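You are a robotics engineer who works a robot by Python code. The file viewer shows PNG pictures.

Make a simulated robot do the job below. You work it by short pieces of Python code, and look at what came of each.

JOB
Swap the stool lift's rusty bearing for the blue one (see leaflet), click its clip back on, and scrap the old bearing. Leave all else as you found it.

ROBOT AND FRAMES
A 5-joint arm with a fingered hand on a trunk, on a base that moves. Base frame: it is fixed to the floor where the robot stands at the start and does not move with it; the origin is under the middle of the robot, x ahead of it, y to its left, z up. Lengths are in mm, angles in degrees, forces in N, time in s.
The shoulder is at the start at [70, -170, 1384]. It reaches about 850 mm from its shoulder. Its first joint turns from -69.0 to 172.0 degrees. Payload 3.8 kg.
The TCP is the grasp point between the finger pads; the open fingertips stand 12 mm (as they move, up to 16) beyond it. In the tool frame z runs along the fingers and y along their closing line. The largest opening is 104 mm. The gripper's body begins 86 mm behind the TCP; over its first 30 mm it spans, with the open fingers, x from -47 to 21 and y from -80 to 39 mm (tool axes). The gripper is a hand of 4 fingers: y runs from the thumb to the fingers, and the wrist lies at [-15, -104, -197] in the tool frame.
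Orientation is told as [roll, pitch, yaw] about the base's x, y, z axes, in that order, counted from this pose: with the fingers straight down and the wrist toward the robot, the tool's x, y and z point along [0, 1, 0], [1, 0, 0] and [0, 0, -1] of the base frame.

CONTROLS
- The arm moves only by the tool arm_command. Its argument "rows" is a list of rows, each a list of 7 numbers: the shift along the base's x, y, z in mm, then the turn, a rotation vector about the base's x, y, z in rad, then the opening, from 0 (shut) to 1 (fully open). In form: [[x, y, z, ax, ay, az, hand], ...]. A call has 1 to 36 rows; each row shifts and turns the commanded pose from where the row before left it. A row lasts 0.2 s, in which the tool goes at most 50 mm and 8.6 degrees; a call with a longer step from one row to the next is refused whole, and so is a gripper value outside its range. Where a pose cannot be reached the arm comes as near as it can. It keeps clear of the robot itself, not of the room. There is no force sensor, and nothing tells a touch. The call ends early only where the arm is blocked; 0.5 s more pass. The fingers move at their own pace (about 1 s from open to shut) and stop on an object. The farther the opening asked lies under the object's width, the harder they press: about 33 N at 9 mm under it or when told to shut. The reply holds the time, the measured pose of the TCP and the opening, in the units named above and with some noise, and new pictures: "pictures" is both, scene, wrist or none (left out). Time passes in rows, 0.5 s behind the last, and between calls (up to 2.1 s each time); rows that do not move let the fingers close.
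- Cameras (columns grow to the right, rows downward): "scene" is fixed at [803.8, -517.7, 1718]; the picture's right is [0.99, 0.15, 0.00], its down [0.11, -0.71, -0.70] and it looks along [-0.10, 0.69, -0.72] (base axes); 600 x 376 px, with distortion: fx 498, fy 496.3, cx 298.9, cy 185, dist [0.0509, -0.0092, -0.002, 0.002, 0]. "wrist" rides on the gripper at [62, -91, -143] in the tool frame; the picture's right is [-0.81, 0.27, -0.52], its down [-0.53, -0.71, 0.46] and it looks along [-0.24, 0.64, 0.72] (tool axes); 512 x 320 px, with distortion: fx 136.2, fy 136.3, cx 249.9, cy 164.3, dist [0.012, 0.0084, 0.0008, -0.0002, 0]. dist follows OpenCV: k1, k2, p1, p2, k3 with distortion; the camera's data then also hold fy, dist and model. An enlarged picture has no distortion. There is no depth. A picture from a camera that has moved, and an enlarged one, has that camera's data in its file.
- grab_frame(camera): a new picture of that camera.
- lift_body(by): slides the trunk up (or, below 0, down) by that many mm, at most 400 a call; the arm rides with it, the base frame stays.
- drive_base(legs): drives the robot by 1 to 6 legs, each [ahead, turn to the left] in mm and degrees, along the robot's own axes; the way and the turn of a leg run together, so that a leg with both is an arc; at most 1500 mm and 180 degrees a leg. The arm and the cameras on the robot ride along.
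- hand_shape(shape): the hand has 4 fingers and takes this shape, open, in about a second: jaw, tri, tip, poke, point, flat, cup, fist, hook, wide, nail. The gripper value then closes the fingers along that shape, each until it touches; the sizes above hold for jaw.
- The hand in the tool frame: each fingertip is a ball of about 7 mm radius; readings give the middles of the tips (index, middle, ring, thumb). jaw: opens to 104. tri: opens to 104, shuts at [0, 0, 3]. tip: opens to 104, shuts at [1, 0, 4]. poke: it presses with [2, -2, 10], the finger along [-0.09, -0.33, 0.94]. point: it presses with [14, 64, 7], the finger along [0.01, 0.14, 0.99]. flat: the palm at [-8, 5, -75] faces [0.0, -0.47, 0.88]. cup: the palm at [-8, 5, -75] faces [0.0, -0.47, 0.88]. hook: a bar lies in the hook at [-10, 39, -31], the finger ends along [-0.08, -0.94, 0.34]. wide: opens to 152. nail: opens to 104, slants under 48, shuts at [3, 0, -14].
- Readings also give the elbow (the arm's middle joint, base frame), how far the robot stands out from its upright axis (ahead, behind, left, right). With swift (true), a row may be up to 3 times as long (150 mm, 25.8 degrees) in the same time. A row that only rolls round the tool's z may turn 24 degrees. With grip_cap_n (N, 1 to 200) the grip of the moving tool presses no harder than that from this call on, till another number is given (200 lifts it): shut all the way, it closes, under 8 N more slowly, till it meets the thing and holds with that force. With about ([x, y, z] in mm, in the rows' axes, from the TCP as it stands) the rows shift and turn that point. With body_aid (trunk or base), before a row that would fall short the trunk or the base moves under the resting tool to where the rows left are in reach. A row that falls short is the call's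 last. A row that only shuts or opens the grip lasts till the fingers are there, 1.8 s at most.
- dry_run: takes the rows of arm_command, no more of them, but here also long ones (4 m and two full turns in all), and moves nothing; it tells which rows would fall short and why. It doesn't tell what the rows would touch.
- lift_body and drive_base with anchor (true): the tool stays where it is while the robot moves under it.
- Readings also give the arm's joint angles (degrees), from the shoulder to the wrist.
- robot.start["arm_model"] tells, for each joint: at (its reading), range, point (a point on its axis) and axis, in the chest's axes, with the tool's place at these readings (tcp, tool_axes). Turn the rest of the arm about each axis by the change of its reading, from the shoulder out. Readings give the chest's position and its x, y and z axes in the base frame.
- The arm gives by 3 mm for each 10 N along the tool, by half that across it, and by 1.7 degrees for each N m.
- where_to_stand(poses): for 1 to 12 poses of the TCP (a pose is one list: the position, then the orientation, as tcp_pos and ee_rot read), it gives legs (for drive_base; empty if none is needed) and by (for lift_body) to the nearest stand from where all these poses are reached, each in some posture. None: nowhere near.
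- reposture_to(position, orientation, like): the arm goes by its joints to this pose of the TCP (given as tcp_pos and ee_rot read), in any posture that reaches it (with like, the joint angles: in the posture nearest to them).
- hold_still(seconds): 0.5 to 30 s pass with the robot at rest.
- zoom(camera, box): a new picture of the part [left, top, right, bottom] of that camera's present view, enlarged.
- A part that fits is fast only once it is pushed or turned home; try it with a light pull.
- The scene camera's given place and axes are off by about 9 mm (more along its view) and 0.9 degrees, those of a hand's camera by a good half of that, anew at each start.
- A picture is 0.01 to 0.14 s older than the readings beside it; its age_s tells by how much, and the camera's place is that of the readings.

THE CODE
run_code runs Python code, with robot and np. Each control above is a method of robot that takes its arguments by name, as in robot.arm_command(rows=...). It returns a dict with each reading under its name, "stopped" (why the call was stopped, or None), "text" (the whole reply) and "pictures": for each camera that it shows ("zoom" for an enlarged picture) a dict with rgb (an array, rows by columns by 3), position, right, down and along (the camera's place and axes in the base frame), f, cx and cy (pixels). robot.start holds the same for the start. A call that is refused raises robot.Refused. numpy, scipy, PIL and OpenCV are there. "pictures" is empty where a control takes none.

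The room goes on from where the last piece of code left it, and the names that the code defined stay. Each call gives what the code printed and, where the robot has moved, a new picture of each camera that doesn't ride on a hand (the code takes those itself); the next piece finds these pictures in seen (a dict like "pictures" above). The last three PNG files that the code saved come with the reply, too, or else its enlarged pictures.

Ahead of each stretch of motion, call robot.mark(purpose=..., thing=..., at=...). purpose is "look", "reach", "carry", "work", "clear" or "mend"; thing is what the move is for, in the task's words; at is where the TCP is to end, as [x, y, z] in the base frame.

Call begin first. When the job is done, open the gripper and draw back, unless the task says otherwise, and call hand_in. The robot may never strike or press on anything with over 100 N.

Request:
begin()

```text
The code runs in /workdir/runs/start0.
t: 0.0
tcp_pos: [329.2, -159.2, 980.8]
ee_rot: [-0.4, 0.1, -0.3]
gripper_width: 103.9
shape: jaw
fingertips: [[5.9, 57.6, 3.2], [-11.3, 58.9, 4.2], [-28.5, 59.3, -0.3], [-0.3, -59.6, 1.8]]
joint angles: [-22.9, 1.1, 0.0, 143.5, 0.0, -83.6, 0.9]
elbow: [-34.9, -175.6, 1060.0]
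trunk travel left (down, up): [-836.0, 104.0]
robot x, y, heading: [-0.5, 0.0, 0.1]
stands out: [405.0, 272.0, 309.0, 309.0]
chest position: [-0.4, -0.8, 1383.3]
chest axes: [[1.0, 0.0, 0.0], [0.0, 1.0, 0.0001], [0.0, -0.0001, 1.0]]
at 0 s; pictures: scene
```

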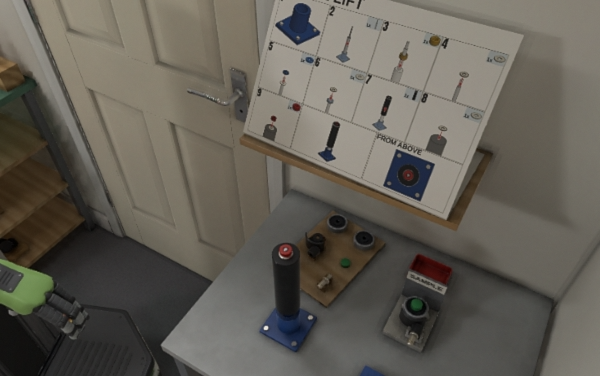

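```python
from PIL import Image
import numpy as np
print(robot.start.keys())
for k,v in robot.start.items():
    if k!='pictures': print(k, v)
def save(p,name,scale=1):
    im=Image.fromarray(p['rgb'] if isinstance(p,dict) else p)
    if scale!=1: im=im.resize((int(im.width*scale),int(im.height*scale)),Image.LANCZOS)
    im.save(name)
z=robot.zoom(camera='scene',box=[240,0,530,230]); 
print({k:v for k,v in z['pictures']['zoom'].items() if k!='rgb'}, z['pictures']['zoom']['rgb'].shape)
save(z['pictures']['zoom'],'a.png',2)
z=robot.zoom(camera='scene',box=[240,195,480,376]); save(z['pictures']['zoom'],'b.png',2)
g=robot.grab_frame(camera='wrist'); save(g['pictures']['wrist'],'c.png',2)
```

```text
dict_keys(['stopped', 'text', 't', 'tcp_pos', 'ee_rot', 'gripper_width', 'shape', 'fingertips', 'joint angles', 'elbow', 'trunk travel left (down, up)', 'robot x, y, heading', 'stands out', 'chest position', 'chest axes', 'pictures', 'arm_model'])
stopped None
text t: 0.0
tcp_pos: [329.2, -159.2, 980.8]
ee_rot: [-0.4, 0.1, -0.3]
gripper_width: 103.9
shape: jaw
fingertips: [[5.9, 57.6, 3.2], [-11.3, 58.9, 4.2], [-28.5, 59.3, -0.3], [-0.3, -59.6, 1.8]]
joint angles: [-22.9, 1.1, 0.0, 143.5, 0.0, -83.6, 0.9]
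elbow: [-34.9, -175.6, 1060.0]
trunk travel left (down, up): [-836.0, 104.0]
robot x, y, heading: [-0.5, 0.0, 0.1]
stands out: [405.0, 272.0, 309.0, 309.0]
chest position: [-0.4, -0.8, 1383.3]
chest axes: [[1.0, 0.0, 0.0], [0.0, 1.0, 0.0001], [0.0, -0.0001, 1.0]]
t 0.0
tcp_pos [329.2, -159.2, 980.8]
ee_rot [-0.4, 0.1, -0.3]
gripper_width 103.9
shape jaw
fingertips [[5.9, 57.6, 3.2], [-11.3, 58.9, 4.2], [-28.5, 59.3, -0.3], [-0.3, -59.6, 1.8]]
joint angles [-22.9, 1.1, 0.0, 143.5, 0.0, -83.6, 0.9]
elbow [-34.9, -175.6, 1060.0]
trunk travel left (down, up) [-836.0, 104.0]
robot x, y, heading [-0.5, 0.0, 0.1]
stands out [405.0, 272.0, 309.0, 309.0]
chest position [-0.4, -0.8, 1383.3]
chest axes [[1.0, 0.0, 0.0], [0.0, 1.0, 0.0001], [0.0, -0.0001, 1.0]]
arm_model {'at': [-22.93, 1.06, 0.0, 143.55, 0.0, -83.61, 0.9], 'range': [[-66.0, 170.0], [-23.0, 147.0], [0.0, 0.0], [2.0, 144.0], [0.0, 0.0], [-115.0, 115.0], [-172.0, 172.0]], 'point': [[70.0, -100.2, 0.1], [70.0, -169.4, 0.1], [30.3, -171.3, -93.7], [-34.9, -175.7, -324.1], [58.2, -174.7, -303.4], [224.1, -171.8, -205.3], [257.2, -172.3, -249.2]], 'axis': [[0.0, -1.0, 0.0001], [-0.921, 0.0, 0.3895], [0.0, 0.0, 0.0], [0.0072, -0.9998, 0.0171], [0.0, 0.0, 0.0], [0.0072, -0.9998, 0.0171], [0.602, -0.0094, -0.7985]], 'slides': [False, False, False, False, False, False, False], 'tcp': [328.6, -158.9, -402.6], 'tool_axes': [[0.0053, 1.0, -0.0077], [1.0, -0.0053, 0.0002], [0.0002, -0.0077, -1.0]]}
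{'position': array([ 803.8, -517.7, 1718. ]), 'right': array([0.9889, 0.1487, 0.    ]), 'down': array([ 0.1067, -0.7091, -0.697 ]), 'along': array([-0.1037,  0.6892, -0.7171]), 'f': 818.8, 'cx': 160.8, 'cy': 302.2, 'age_s': 0.032} (377, 600, 3)
at 0 s; pictures: a.png, b.png, c.png
```

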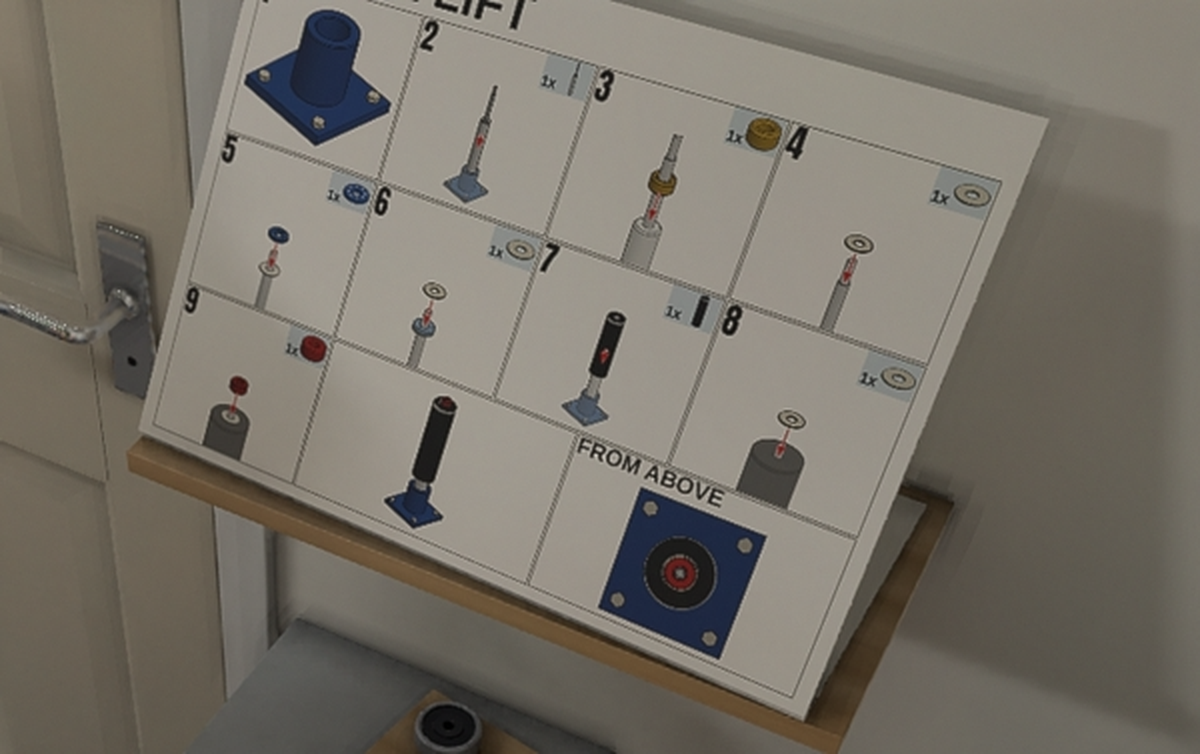

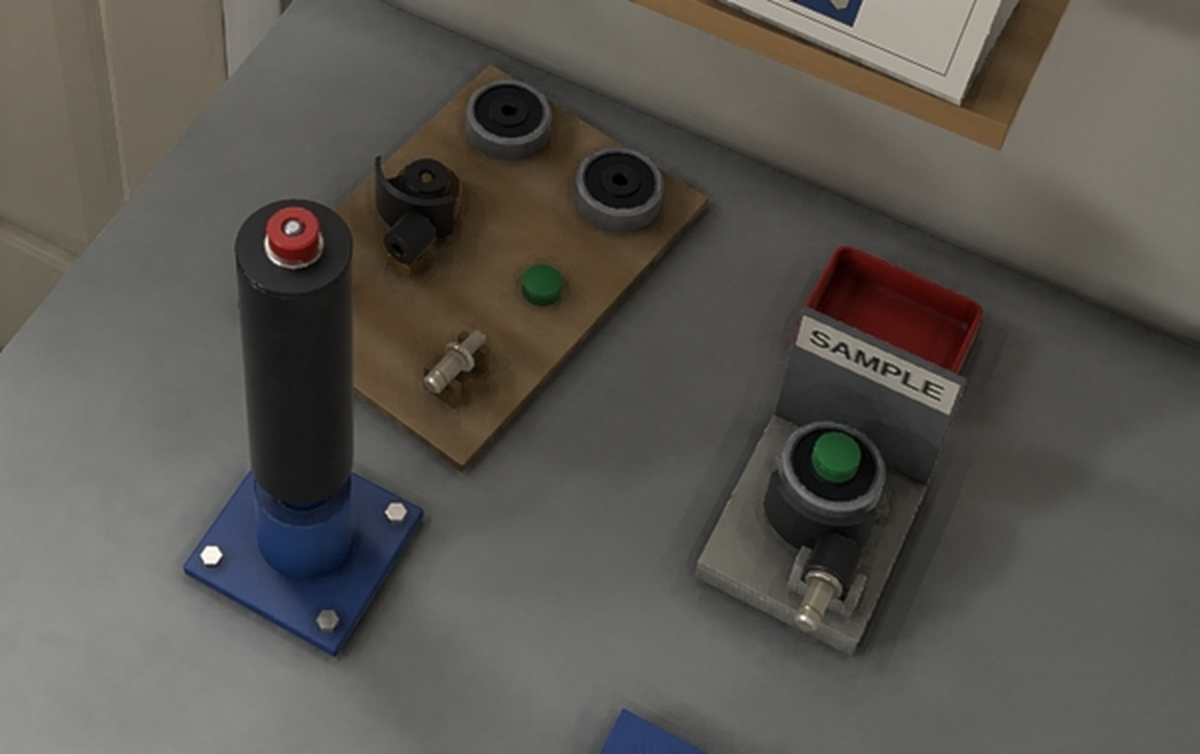

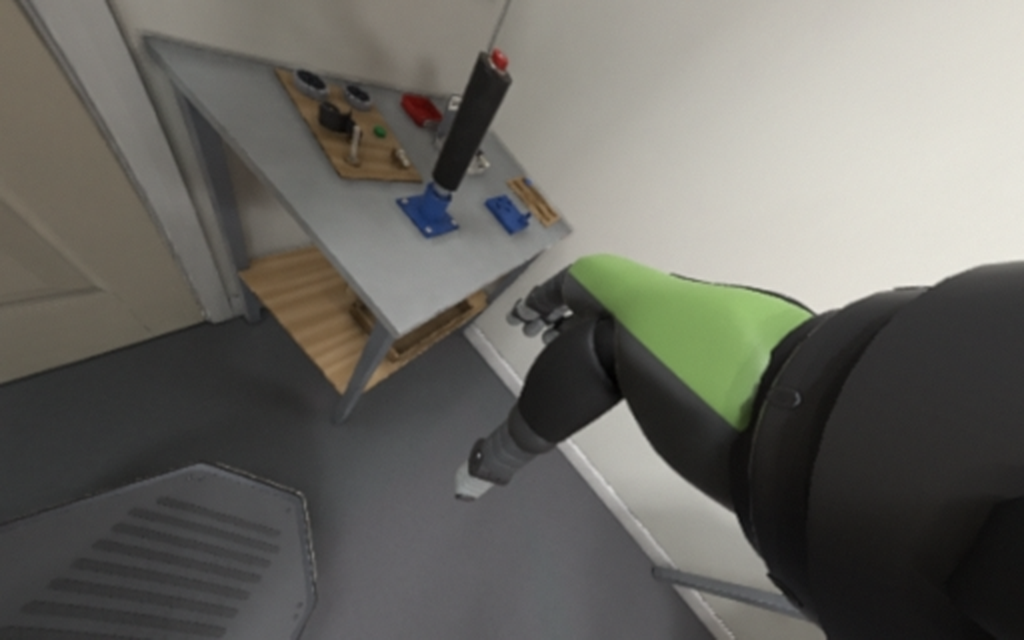

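```python
def zm(cam,box,name,scale=2):
    z=robot.zoom(camera=cam,box=box)['pictures']['zoom']; save(z,name,scale); return z
zm('scene',[245,30,405,130],'a.png')
zm('scene',[370,20,530,120],'b.png')
zm('scene',[240,90,400,190],'c.png')
```

```text
at 0 s; pictures: a.png, b.png, c.png
```

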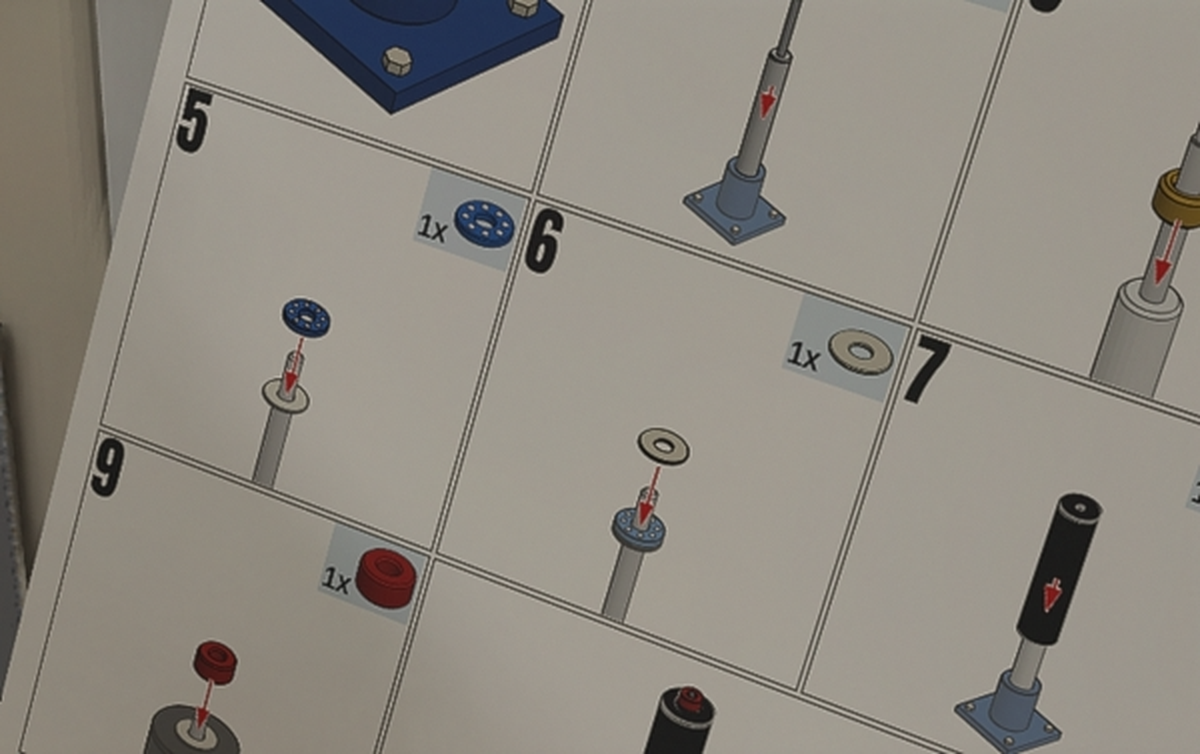

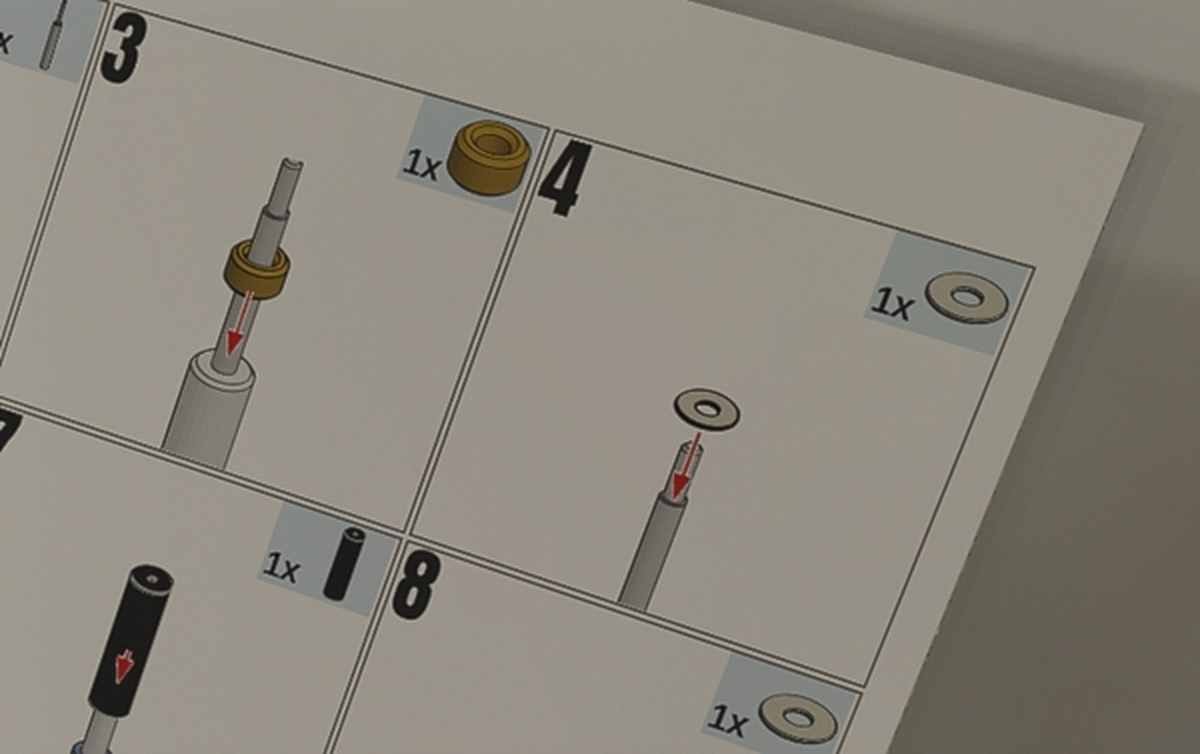

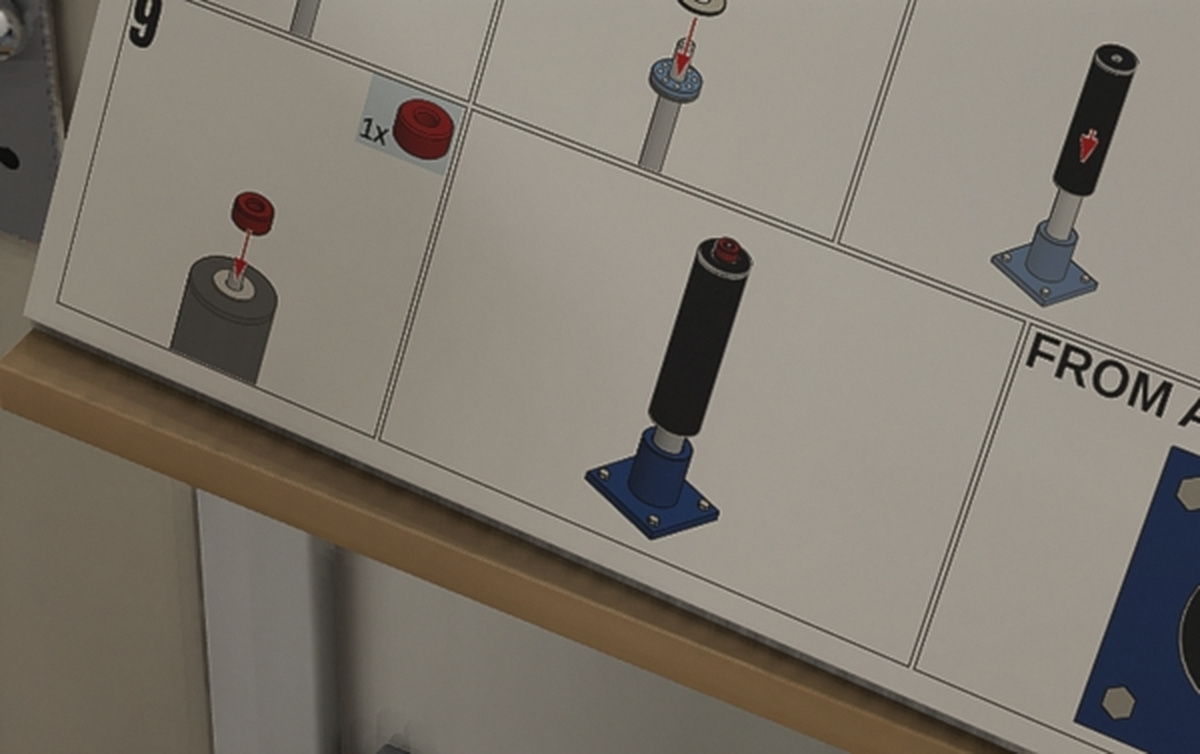

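```python
zm('scene',[250,230,330,280],'a.png')
zm('wrist',[130,10,310,130],'b.png')
zm('wrist',[225,70,305,125],'c.png')
```

```text
at 0 s; pictures: a.png, b.png, c.png
```

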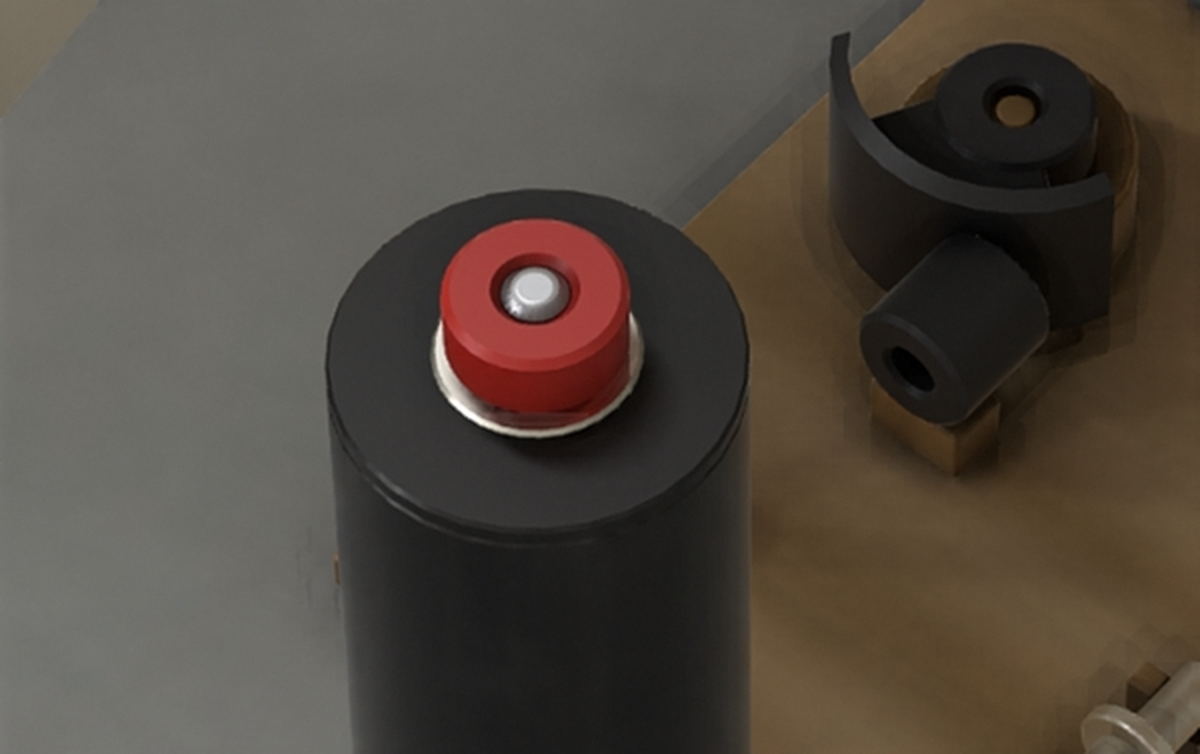

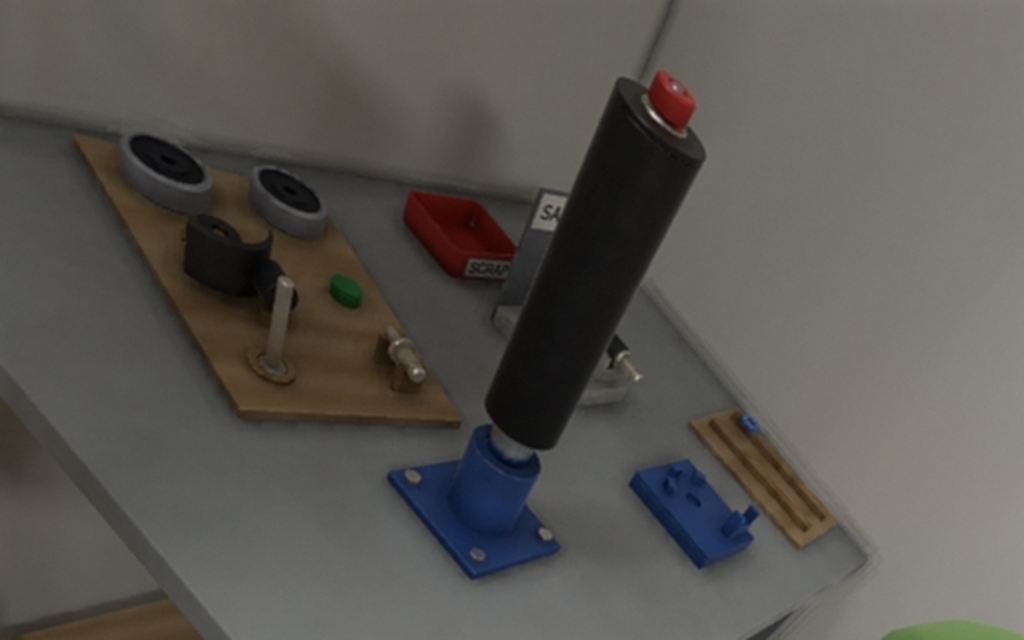

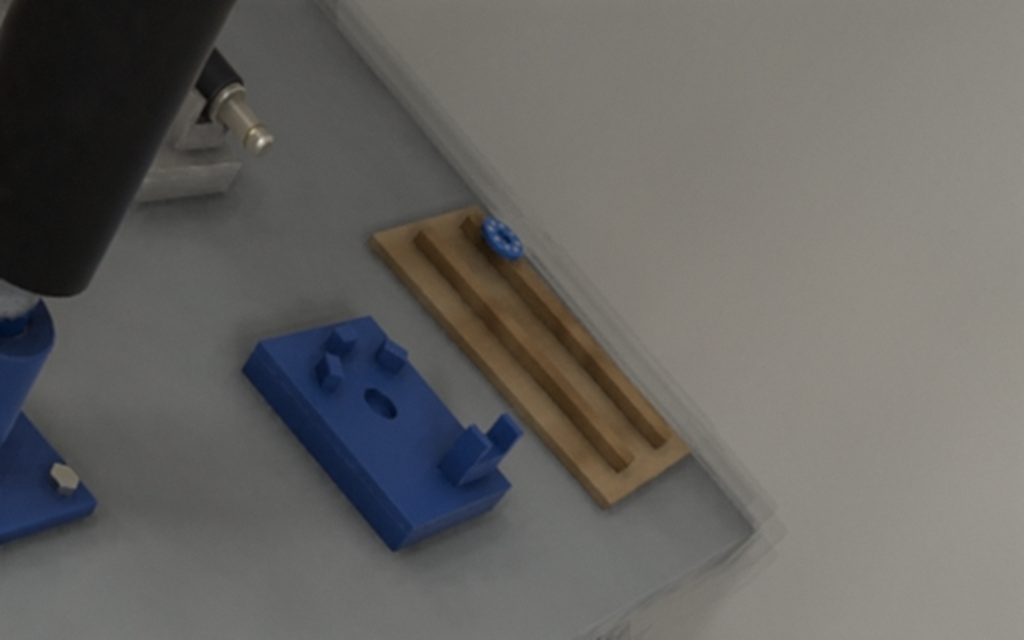

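```python
import cv2, pickle
P={}
def zm(cam,box,name,scale=2,key=None):
    z=robot.zoom(camera=cam,box=box)['pictures']['zoom']; save(z,name,scale)
    if key: P[key]=z
    return z
def ray(p,u,v,scale=1):
    u=(u+0.5)/scale-0.5; v=(v+0.5)/scale-0.5
    if 'dist' in p and p['dist'] is not None:
        K=np.array([[p['f'],0,p['cx']],[0,p.get('fy',p['f']),p['cy']],[0,0,1]])
        x,y=cv2.undistortPoints(np.array([[[u,v]]],float),K,np.array(p['dist'],float))[0,0]
    else:
        x=(u-p['cx'])/p['f']; y=(v-p['cy'])/p.get('fy',p['f'])
    d=x*np.array(p['right'])+y*np.array(p['down'])+np.array(p['along'])
    return np.array(p['position'],float), d/np.linalg.norm(d)
def tri(rays):
    A=np.zeros((3,3));b=np.zeros(3)
    for o,d in rays:
        M=np.eye(3)-np.outer(d,d);A+=M;b+=M@o
    x=np.linalg.solve(A,b)
    return x,[np.linalg.norm((np.eye(3)-np.outer(d,d))@(x-o)) for o,d in rays]
def onz(r,z):
    o,d=r; return o+d*(z-o[2])/d[2]
def proj(p,X,scale=1):
    X=np.atleast_2d(X)-np.array(p['position'])
    c=np.stack([X@np.array(p['right']),X@np.array(p['down']),X@np.array(p['along'])],1)
    if 'dist' in p and p['dist'] is not None:
        K=np.array([[p['f'],0,p['cx']],[0,p.get('fy',p['f']),p['cy']],[0,0,1]])
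        uv=cv2.projectPoints(c,np.zeros(3),np.zeros(3),K,np.array(p['dist'],float))[0][:,0]
    else:
        uv=np.stack([p['cx']+p['f']*c[:,0]/c[:,2],p['cy']+p.get('fy',p['f'])*c[:,1]/c[:,2]],1)
    return (uv+0.5)*scale-0.5
g=robot.grab_frame(camera='wrist')['pictures']['wrist']; P['w0']=g
print({k:v for k,v in g.items() if k!='rgb'})
s=robot.grab_frame(camera='scene')['pictures']['scene']; P['s0']=s
print({k:v for k,v in s.items() if k!='rgb'})
z=zm('scene',[240,295,340,358],'a.png',key='s_base'); print({k:v for k,v in z.items() if k!='rgb'})
z=zm('wrist',[175,75,255,125],'b.png',key='w_base'); print({k:v for k,v in z.items() if k!='rgb'})
z=zm('wrist',[210,10,290,60],'c.png',key='w_top'); print({k:v for k,v in z.items() if k!='rgb'})
```

```text
{'position': array([ 239. ,  -96.3, 1124.7]), 'right': array([ 0.2708, -0.8078,  0.5235]), 'down': array([-0.7163, -0.5324, -0.4511]), 'along': array([ 0.6432, -0.2528, -0.7228]), 'f': 136.2, 'cx': 249.9, 'cy': 164.3, 'fy': 136.3, 'dist': array([ 0.012 ,  0.0084,  0.0008, -0.0002,  0.    ]), 'model': 'radial', 'age_s': 0.035}
{'position': array([ 803.8, -517.7, 1718. ]), 'right': array([0.9889, 0.1487, 0.    ]), 'down': array([ 0.1067, -0.7091, -0.697 ]), 'along': array([-0.1037,  0.6892, -0.7171]), 'f': 498.0, 'cx': 298.9, 'cy': 185.0, 'fy': 496.3, 'dist': array([ 0.0509, -0.0092, -0.002 ,  0.002 ,  0.    ]), 'model': 'radial', 'age_s': 0.032}
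{'position': array([ 803.8, -517.7, 1718. ]), 'right': array([0.9889, 0.1487, 0.    ]), 'down': array([ 0.1067, -0.7091, -0.697 ]), 'along': array([-0.1037,  0.6892, -0.7171]), 'f': 2991.9, 'cx': 353.8, 'cy': -662.2, 'age_s': 0.032}
{'position': array([ 239. ,  -96.3, 1124.7]), 'right': array([ 0.2708, -0.8078,  0.5235]), 'down': array([-0.7163, -0.5324, -0.4511]), 'along': array([ 0.6432, -0.2528, -0.7228]), 'f': 876.5, 'cx': 479.2, 'cy': 571.5, 'age_s': 0.035}
{'position': array([ 239. ,  -96.3, 1124.7]), 'right': array([ 0.2708, -0.8078,  0.5235]), 'down': array([-0.7163, -0.5324, -0.4511]), 'along': array([ 0.6432, -0.2528, -0.7228]), 'f': 881.1, 'cx': 255.1, 'cy': 980.5, 'age_s': 0.035}
at 0 s; pictures: a.png, b.png, c.png
```

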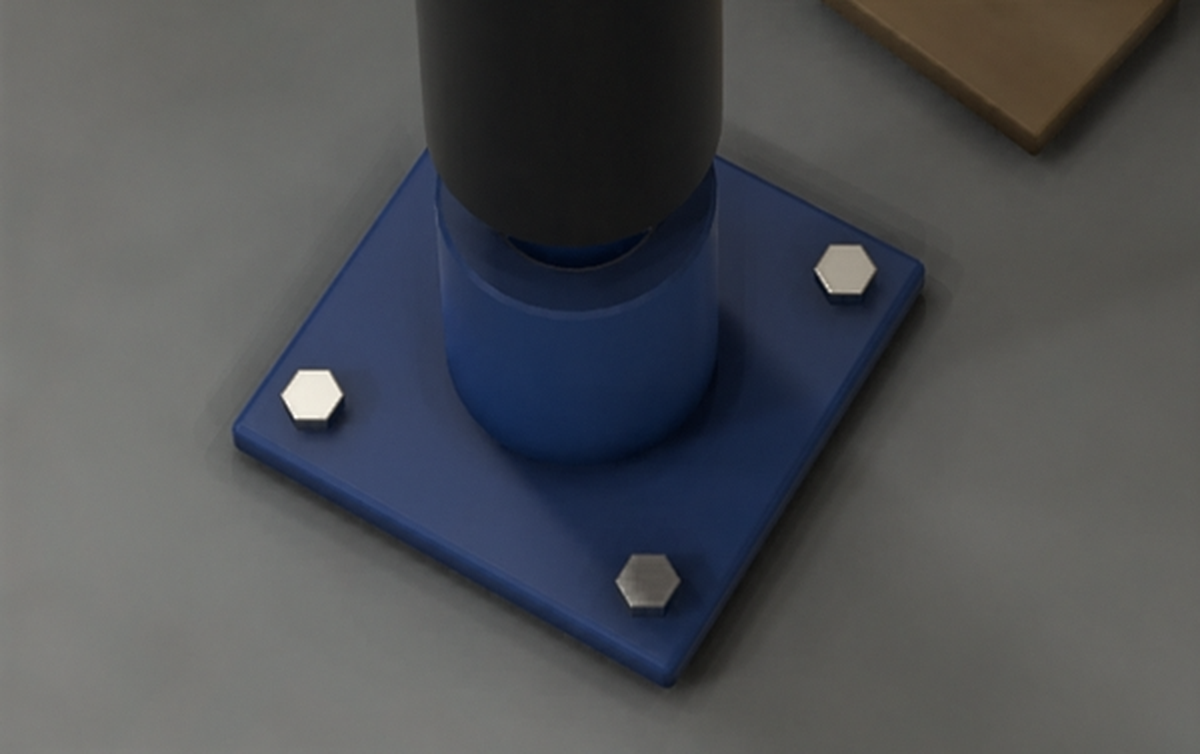

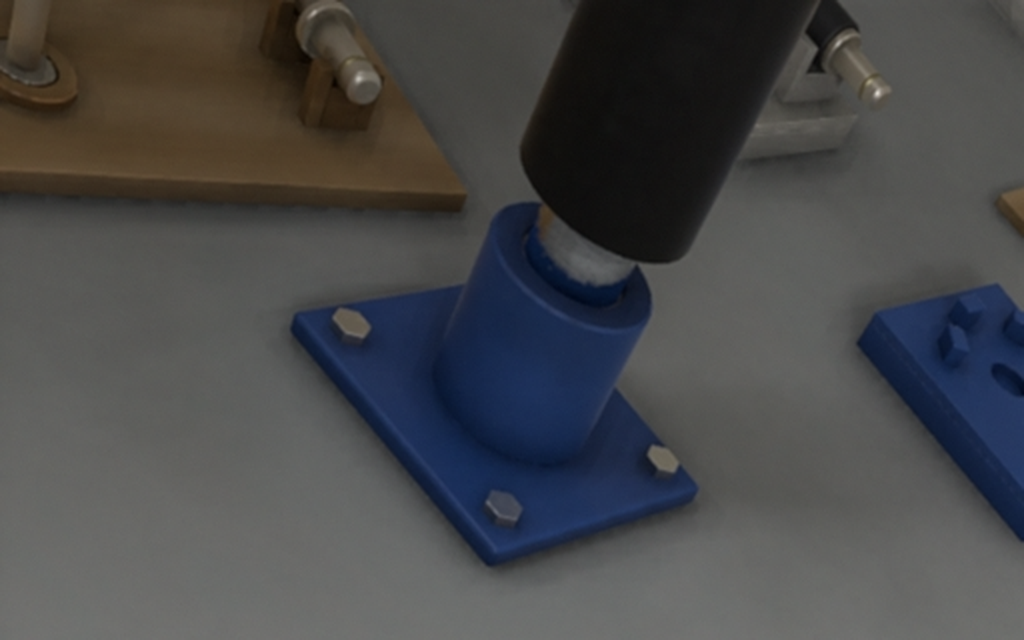

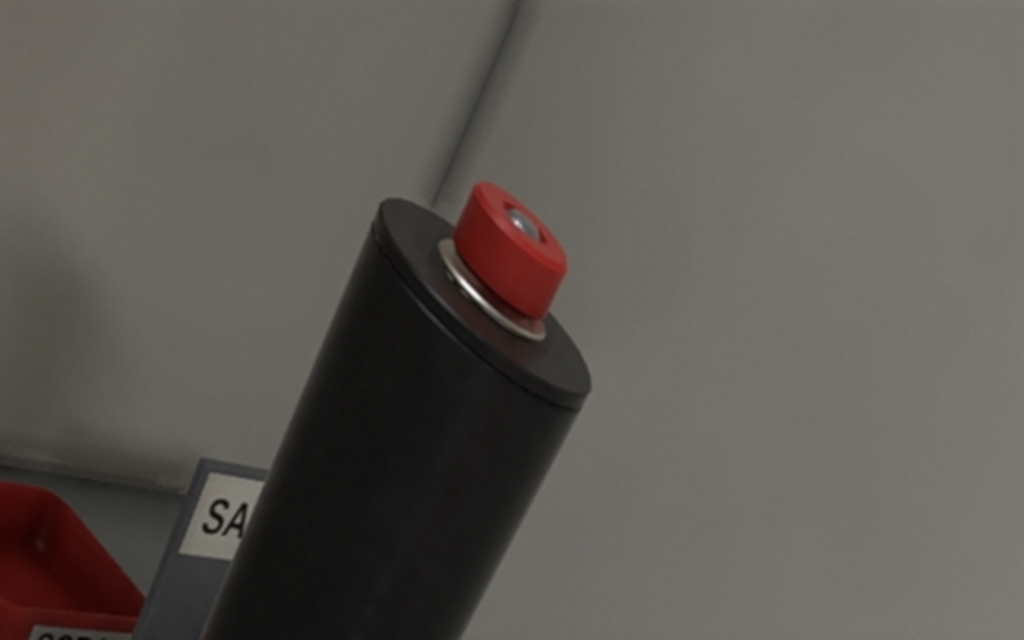

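```python
z=zm('scene',[250,230,330,280],'a.png',key='s_top')
print(tri([ray(P['s_base'],312,395,2),ray(P['w_base'],503,507,2)]))
print(tri([ray(P['s_base'],648,580,2),ray(P['w_base'],662,459,2)]))
print('board corner',tri([ray(P['s_base'],1035,135,2),ray(P['w_base'],466,194,2)]))
print('tip',tri([ray(P['s_top'],534,285,2),ray(P['w_top'],524,220,2)]))
z=zm('scene',[140,180,440,376],'a.png',key='s_tab')
z=zm('scene',[340,220,600,376],'b.png',key='s_tab2')
z=zm('wrist',[60,0,320,180],'c.png',key='w_tab')
```

```text
(array([661.15305255, -22.73413865, 770.40823948]), [np.float64(3.2677723718121996), np.float64(3.2677723718123155)])
(array([724.03675334, -48.28899685, 771.48109343]), [np.float64(3.2649474346921425), np.float64(3.2649474346921785)])
board corner (array([778.8257941 ,  48.59999663, 768.60497454]), [np.float64(4.316114823868205), np.float64(4.316114823868151)])
tip (array([ 704.00552664,   -6.87067006, 1029.11446695]), [np.float64(2.9783847156394048), np.float64(2.978384715639434)])
at 0 s; pictures: a.png, b.png, c.png
```

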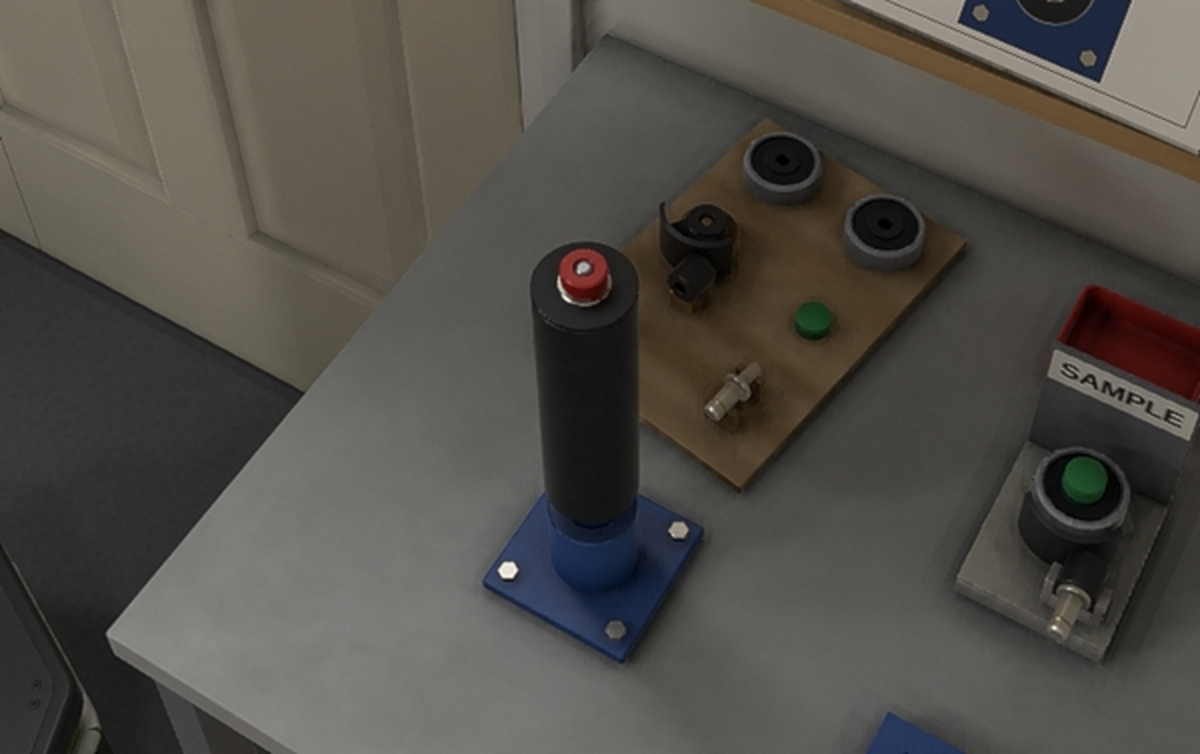

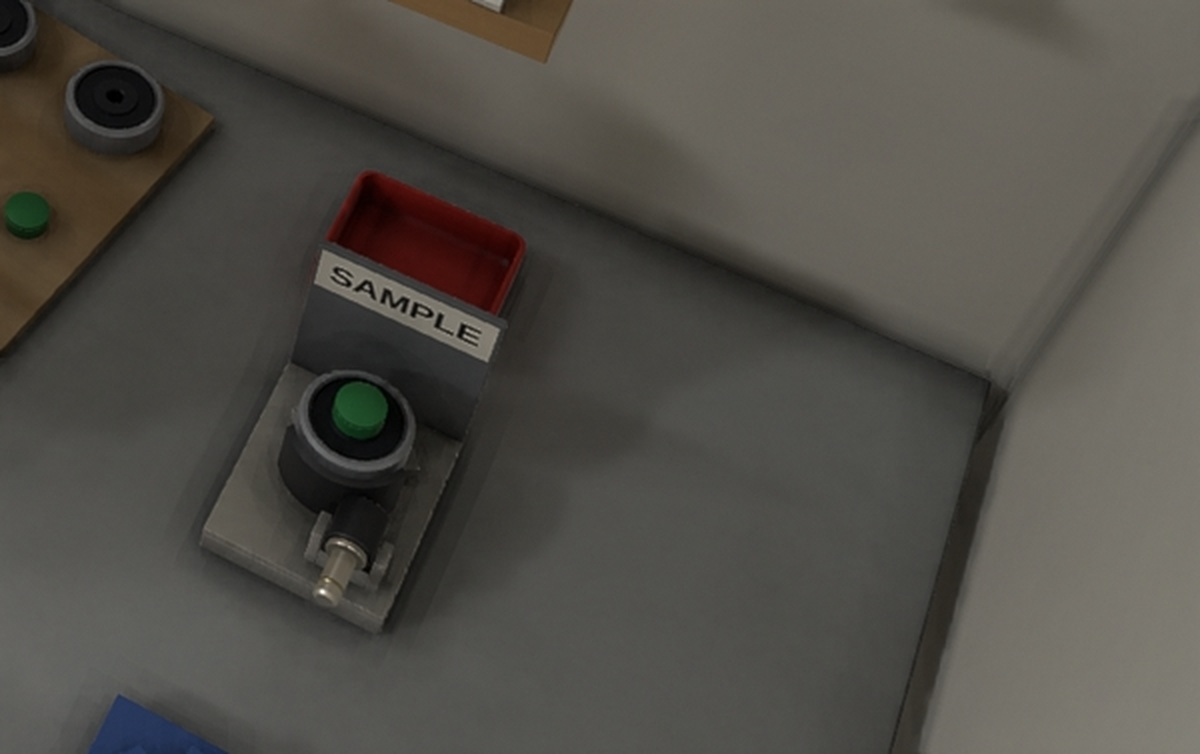

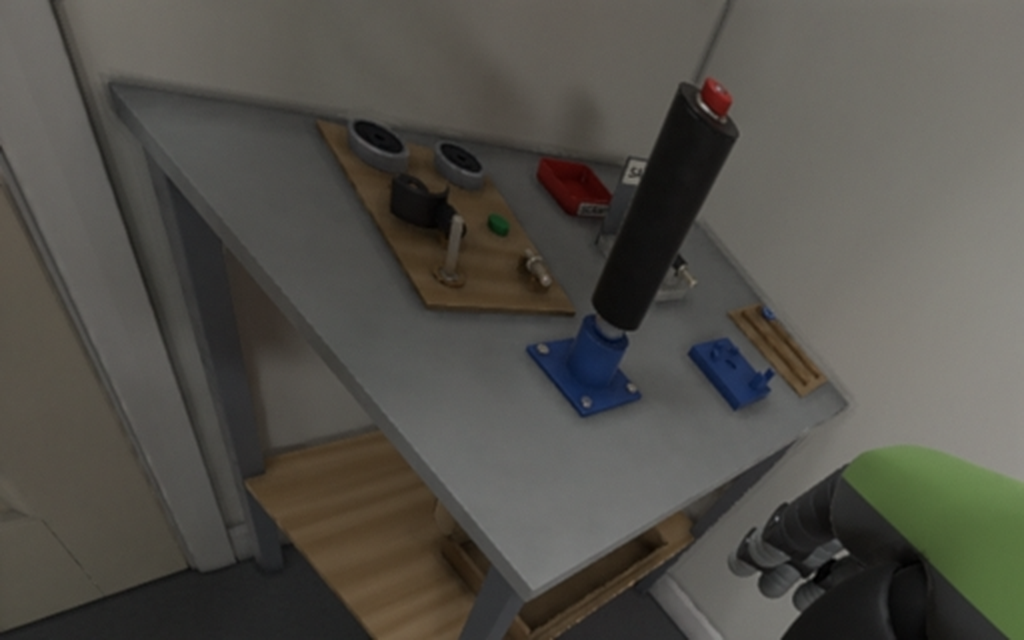

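```python
np.set_printoptions(precision=1,suppress=True)
print('near corner',tri([ray(P['s_tab'],108,634,2),ray(P['w_tab'],531,590,2)]))
print('far-left corner',tri([ray(P['s_tab'],608,35,2),ray(P['w_tab'],110,84,2)]))
ZT=760
for n,(u,v) in dict(near=(108,634),farleft=(608,35),edge=(300,753),jig=(888,714),board1=(740,492),board2=(965,246),board3=(768,120),samp1=(957,592),samp2=(1102,660)).items():
    print('s',n,onz(ray(P['s_tab'],u,v,2),ZT))
for n,(u,v) in dict(farright=(990,380),edge=(890,750)).items():
    print('s',n,onz(ray(P['s_tab2'],u,v,2),ZT))
for n,(u,v) in dict(b1=(368,173),b2=(525,240)).items():
    print('s bin',n,onz(ray(P['s_tab2'],u,v,2),ZT+30))
for n,(u,v) in dict(near=(531,590),farleft=(110,84),right=(848,404),rack1=(728,314),rack2=(757,305),rack3=(827,381),rack4=(802,396),jig1=(689,354),jig2=(735,409),jig3=(770,392),bin1=(575,215),bin2=(538,178)).items():
    print('w',n,onz(ray(P['w_tab'],u,v,2),ZT))
print('bearing',onz(ray(P['w_tab'],768,313,2),ZT+20))
z=zm('wrist',[235,75,305,119],'a.png',key='w_rack')
z=zm('wrist',[256,0,512,160],'b.png')
z=zm('scene',[0,0,300,188],'c.png')
```

```text
near corner (array([453.4, -82.5, 751. ]), [np.float64(2.4820012801534115), np.float64(2.48200128015336)])
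far-left corner (array([646.6, 394.1, 761.7]), [np.float64(7.556045535703532), np.float64(7.556045535703331)])
s near [455.9 -89.  760. ]
s farleft [648.9 385.6 760. ]
s edge [ 574.2 -136.3  760. ]
s jig [868.5 -71.3 760. ]
s board1 [778.8  45.4 760. ]
s board2 [898.7 238.5 760. ]
s board3 [766.3 324.4 760. ]
s samp1 [901.5   2.4 760. ]
s samp2 [978.2 -25.2 760. ]
s farright [1261.1  141.9  760. ]
s edge [1185.6  -46.3  760. ]
s bin b1 [971.  195.8 790. ]
s bin b2 [1044.   167.4  790. ]
w near [449.5 -80.7 760. ]
w farleft [652.6 408.9 760. ]
w right [1073.6 -332.1  760. ]
w rack1 [1044.2  -84.5  760. ]
w rack2 [1140.4 -115.   760. ]
w rack3 [1089.6 -281.4  760. ]
w rack4 [ 989.6 -246.5  760. ]
w jig1 [878.4 -72.5 760. ]
w jig2 [ 840.8 -161.1  760. ]
w jig3 [ 935.8 -196.2  760. ]
w bin1 [978.3 152.1 760. ]
w bin2 [993.1 216.  760. ]
bearing [1095.1 -135.4  780. ]
at 0 s; pictures: a.png, b.png, c.png
```

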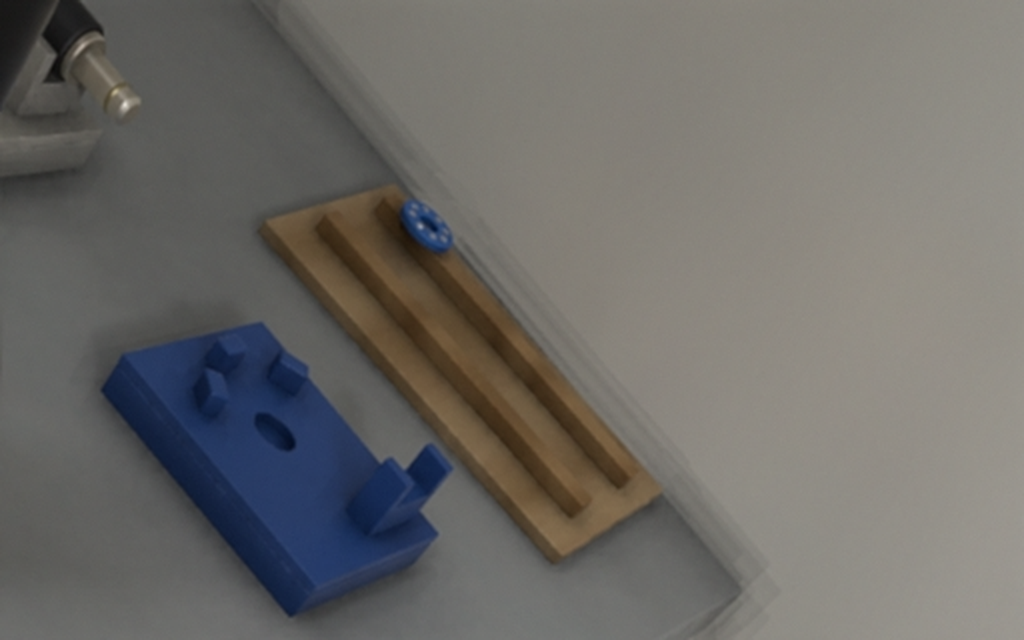

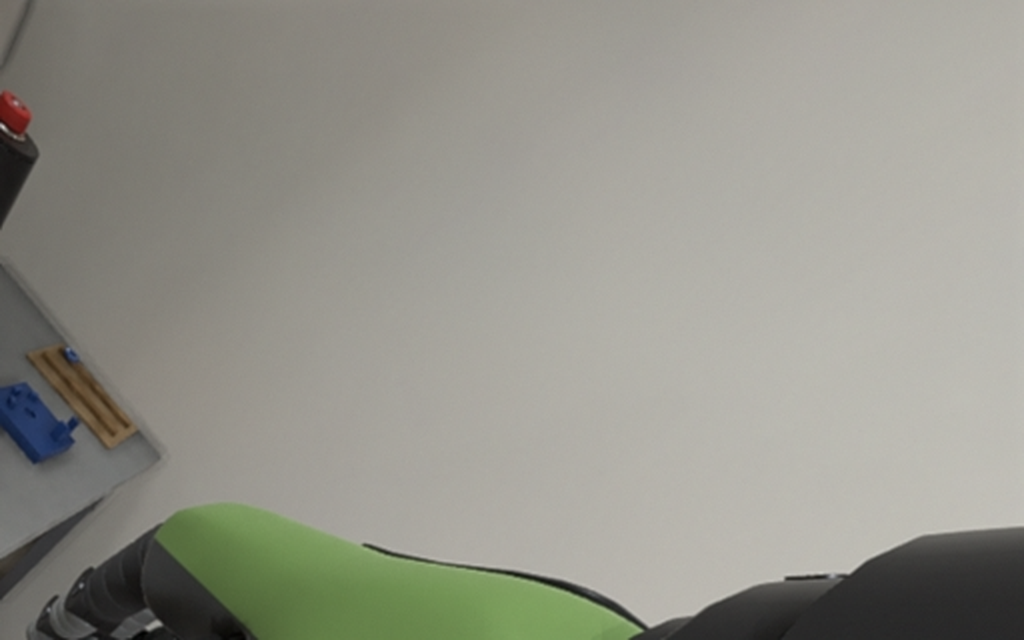

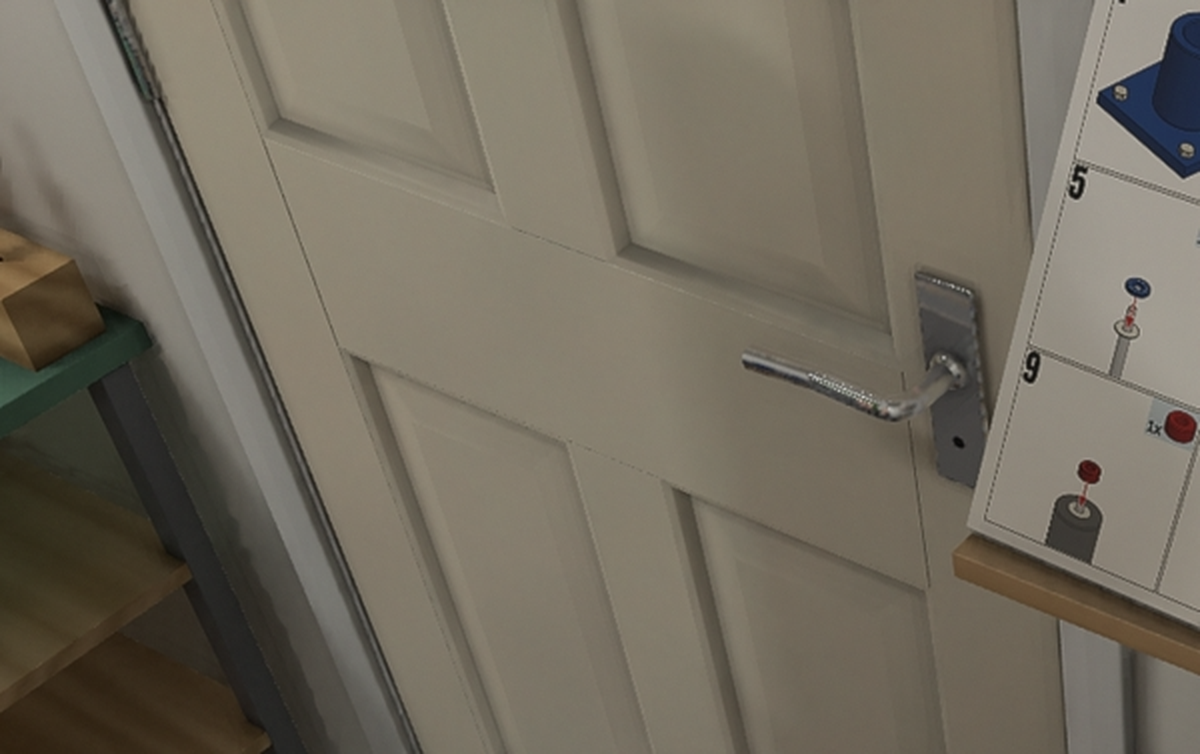

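```python
z=zm('scene',[0,240,220,376],'a.png',key='s_rob')
z=zm('wrist',[0,120,320,320],'b.png',key='w_rob')
z=zm('wrist',[256,160,512,320],'c.png',key='w_rob2')
```

```text
at 0 s; pictures: a.png, b.png, c.png
```

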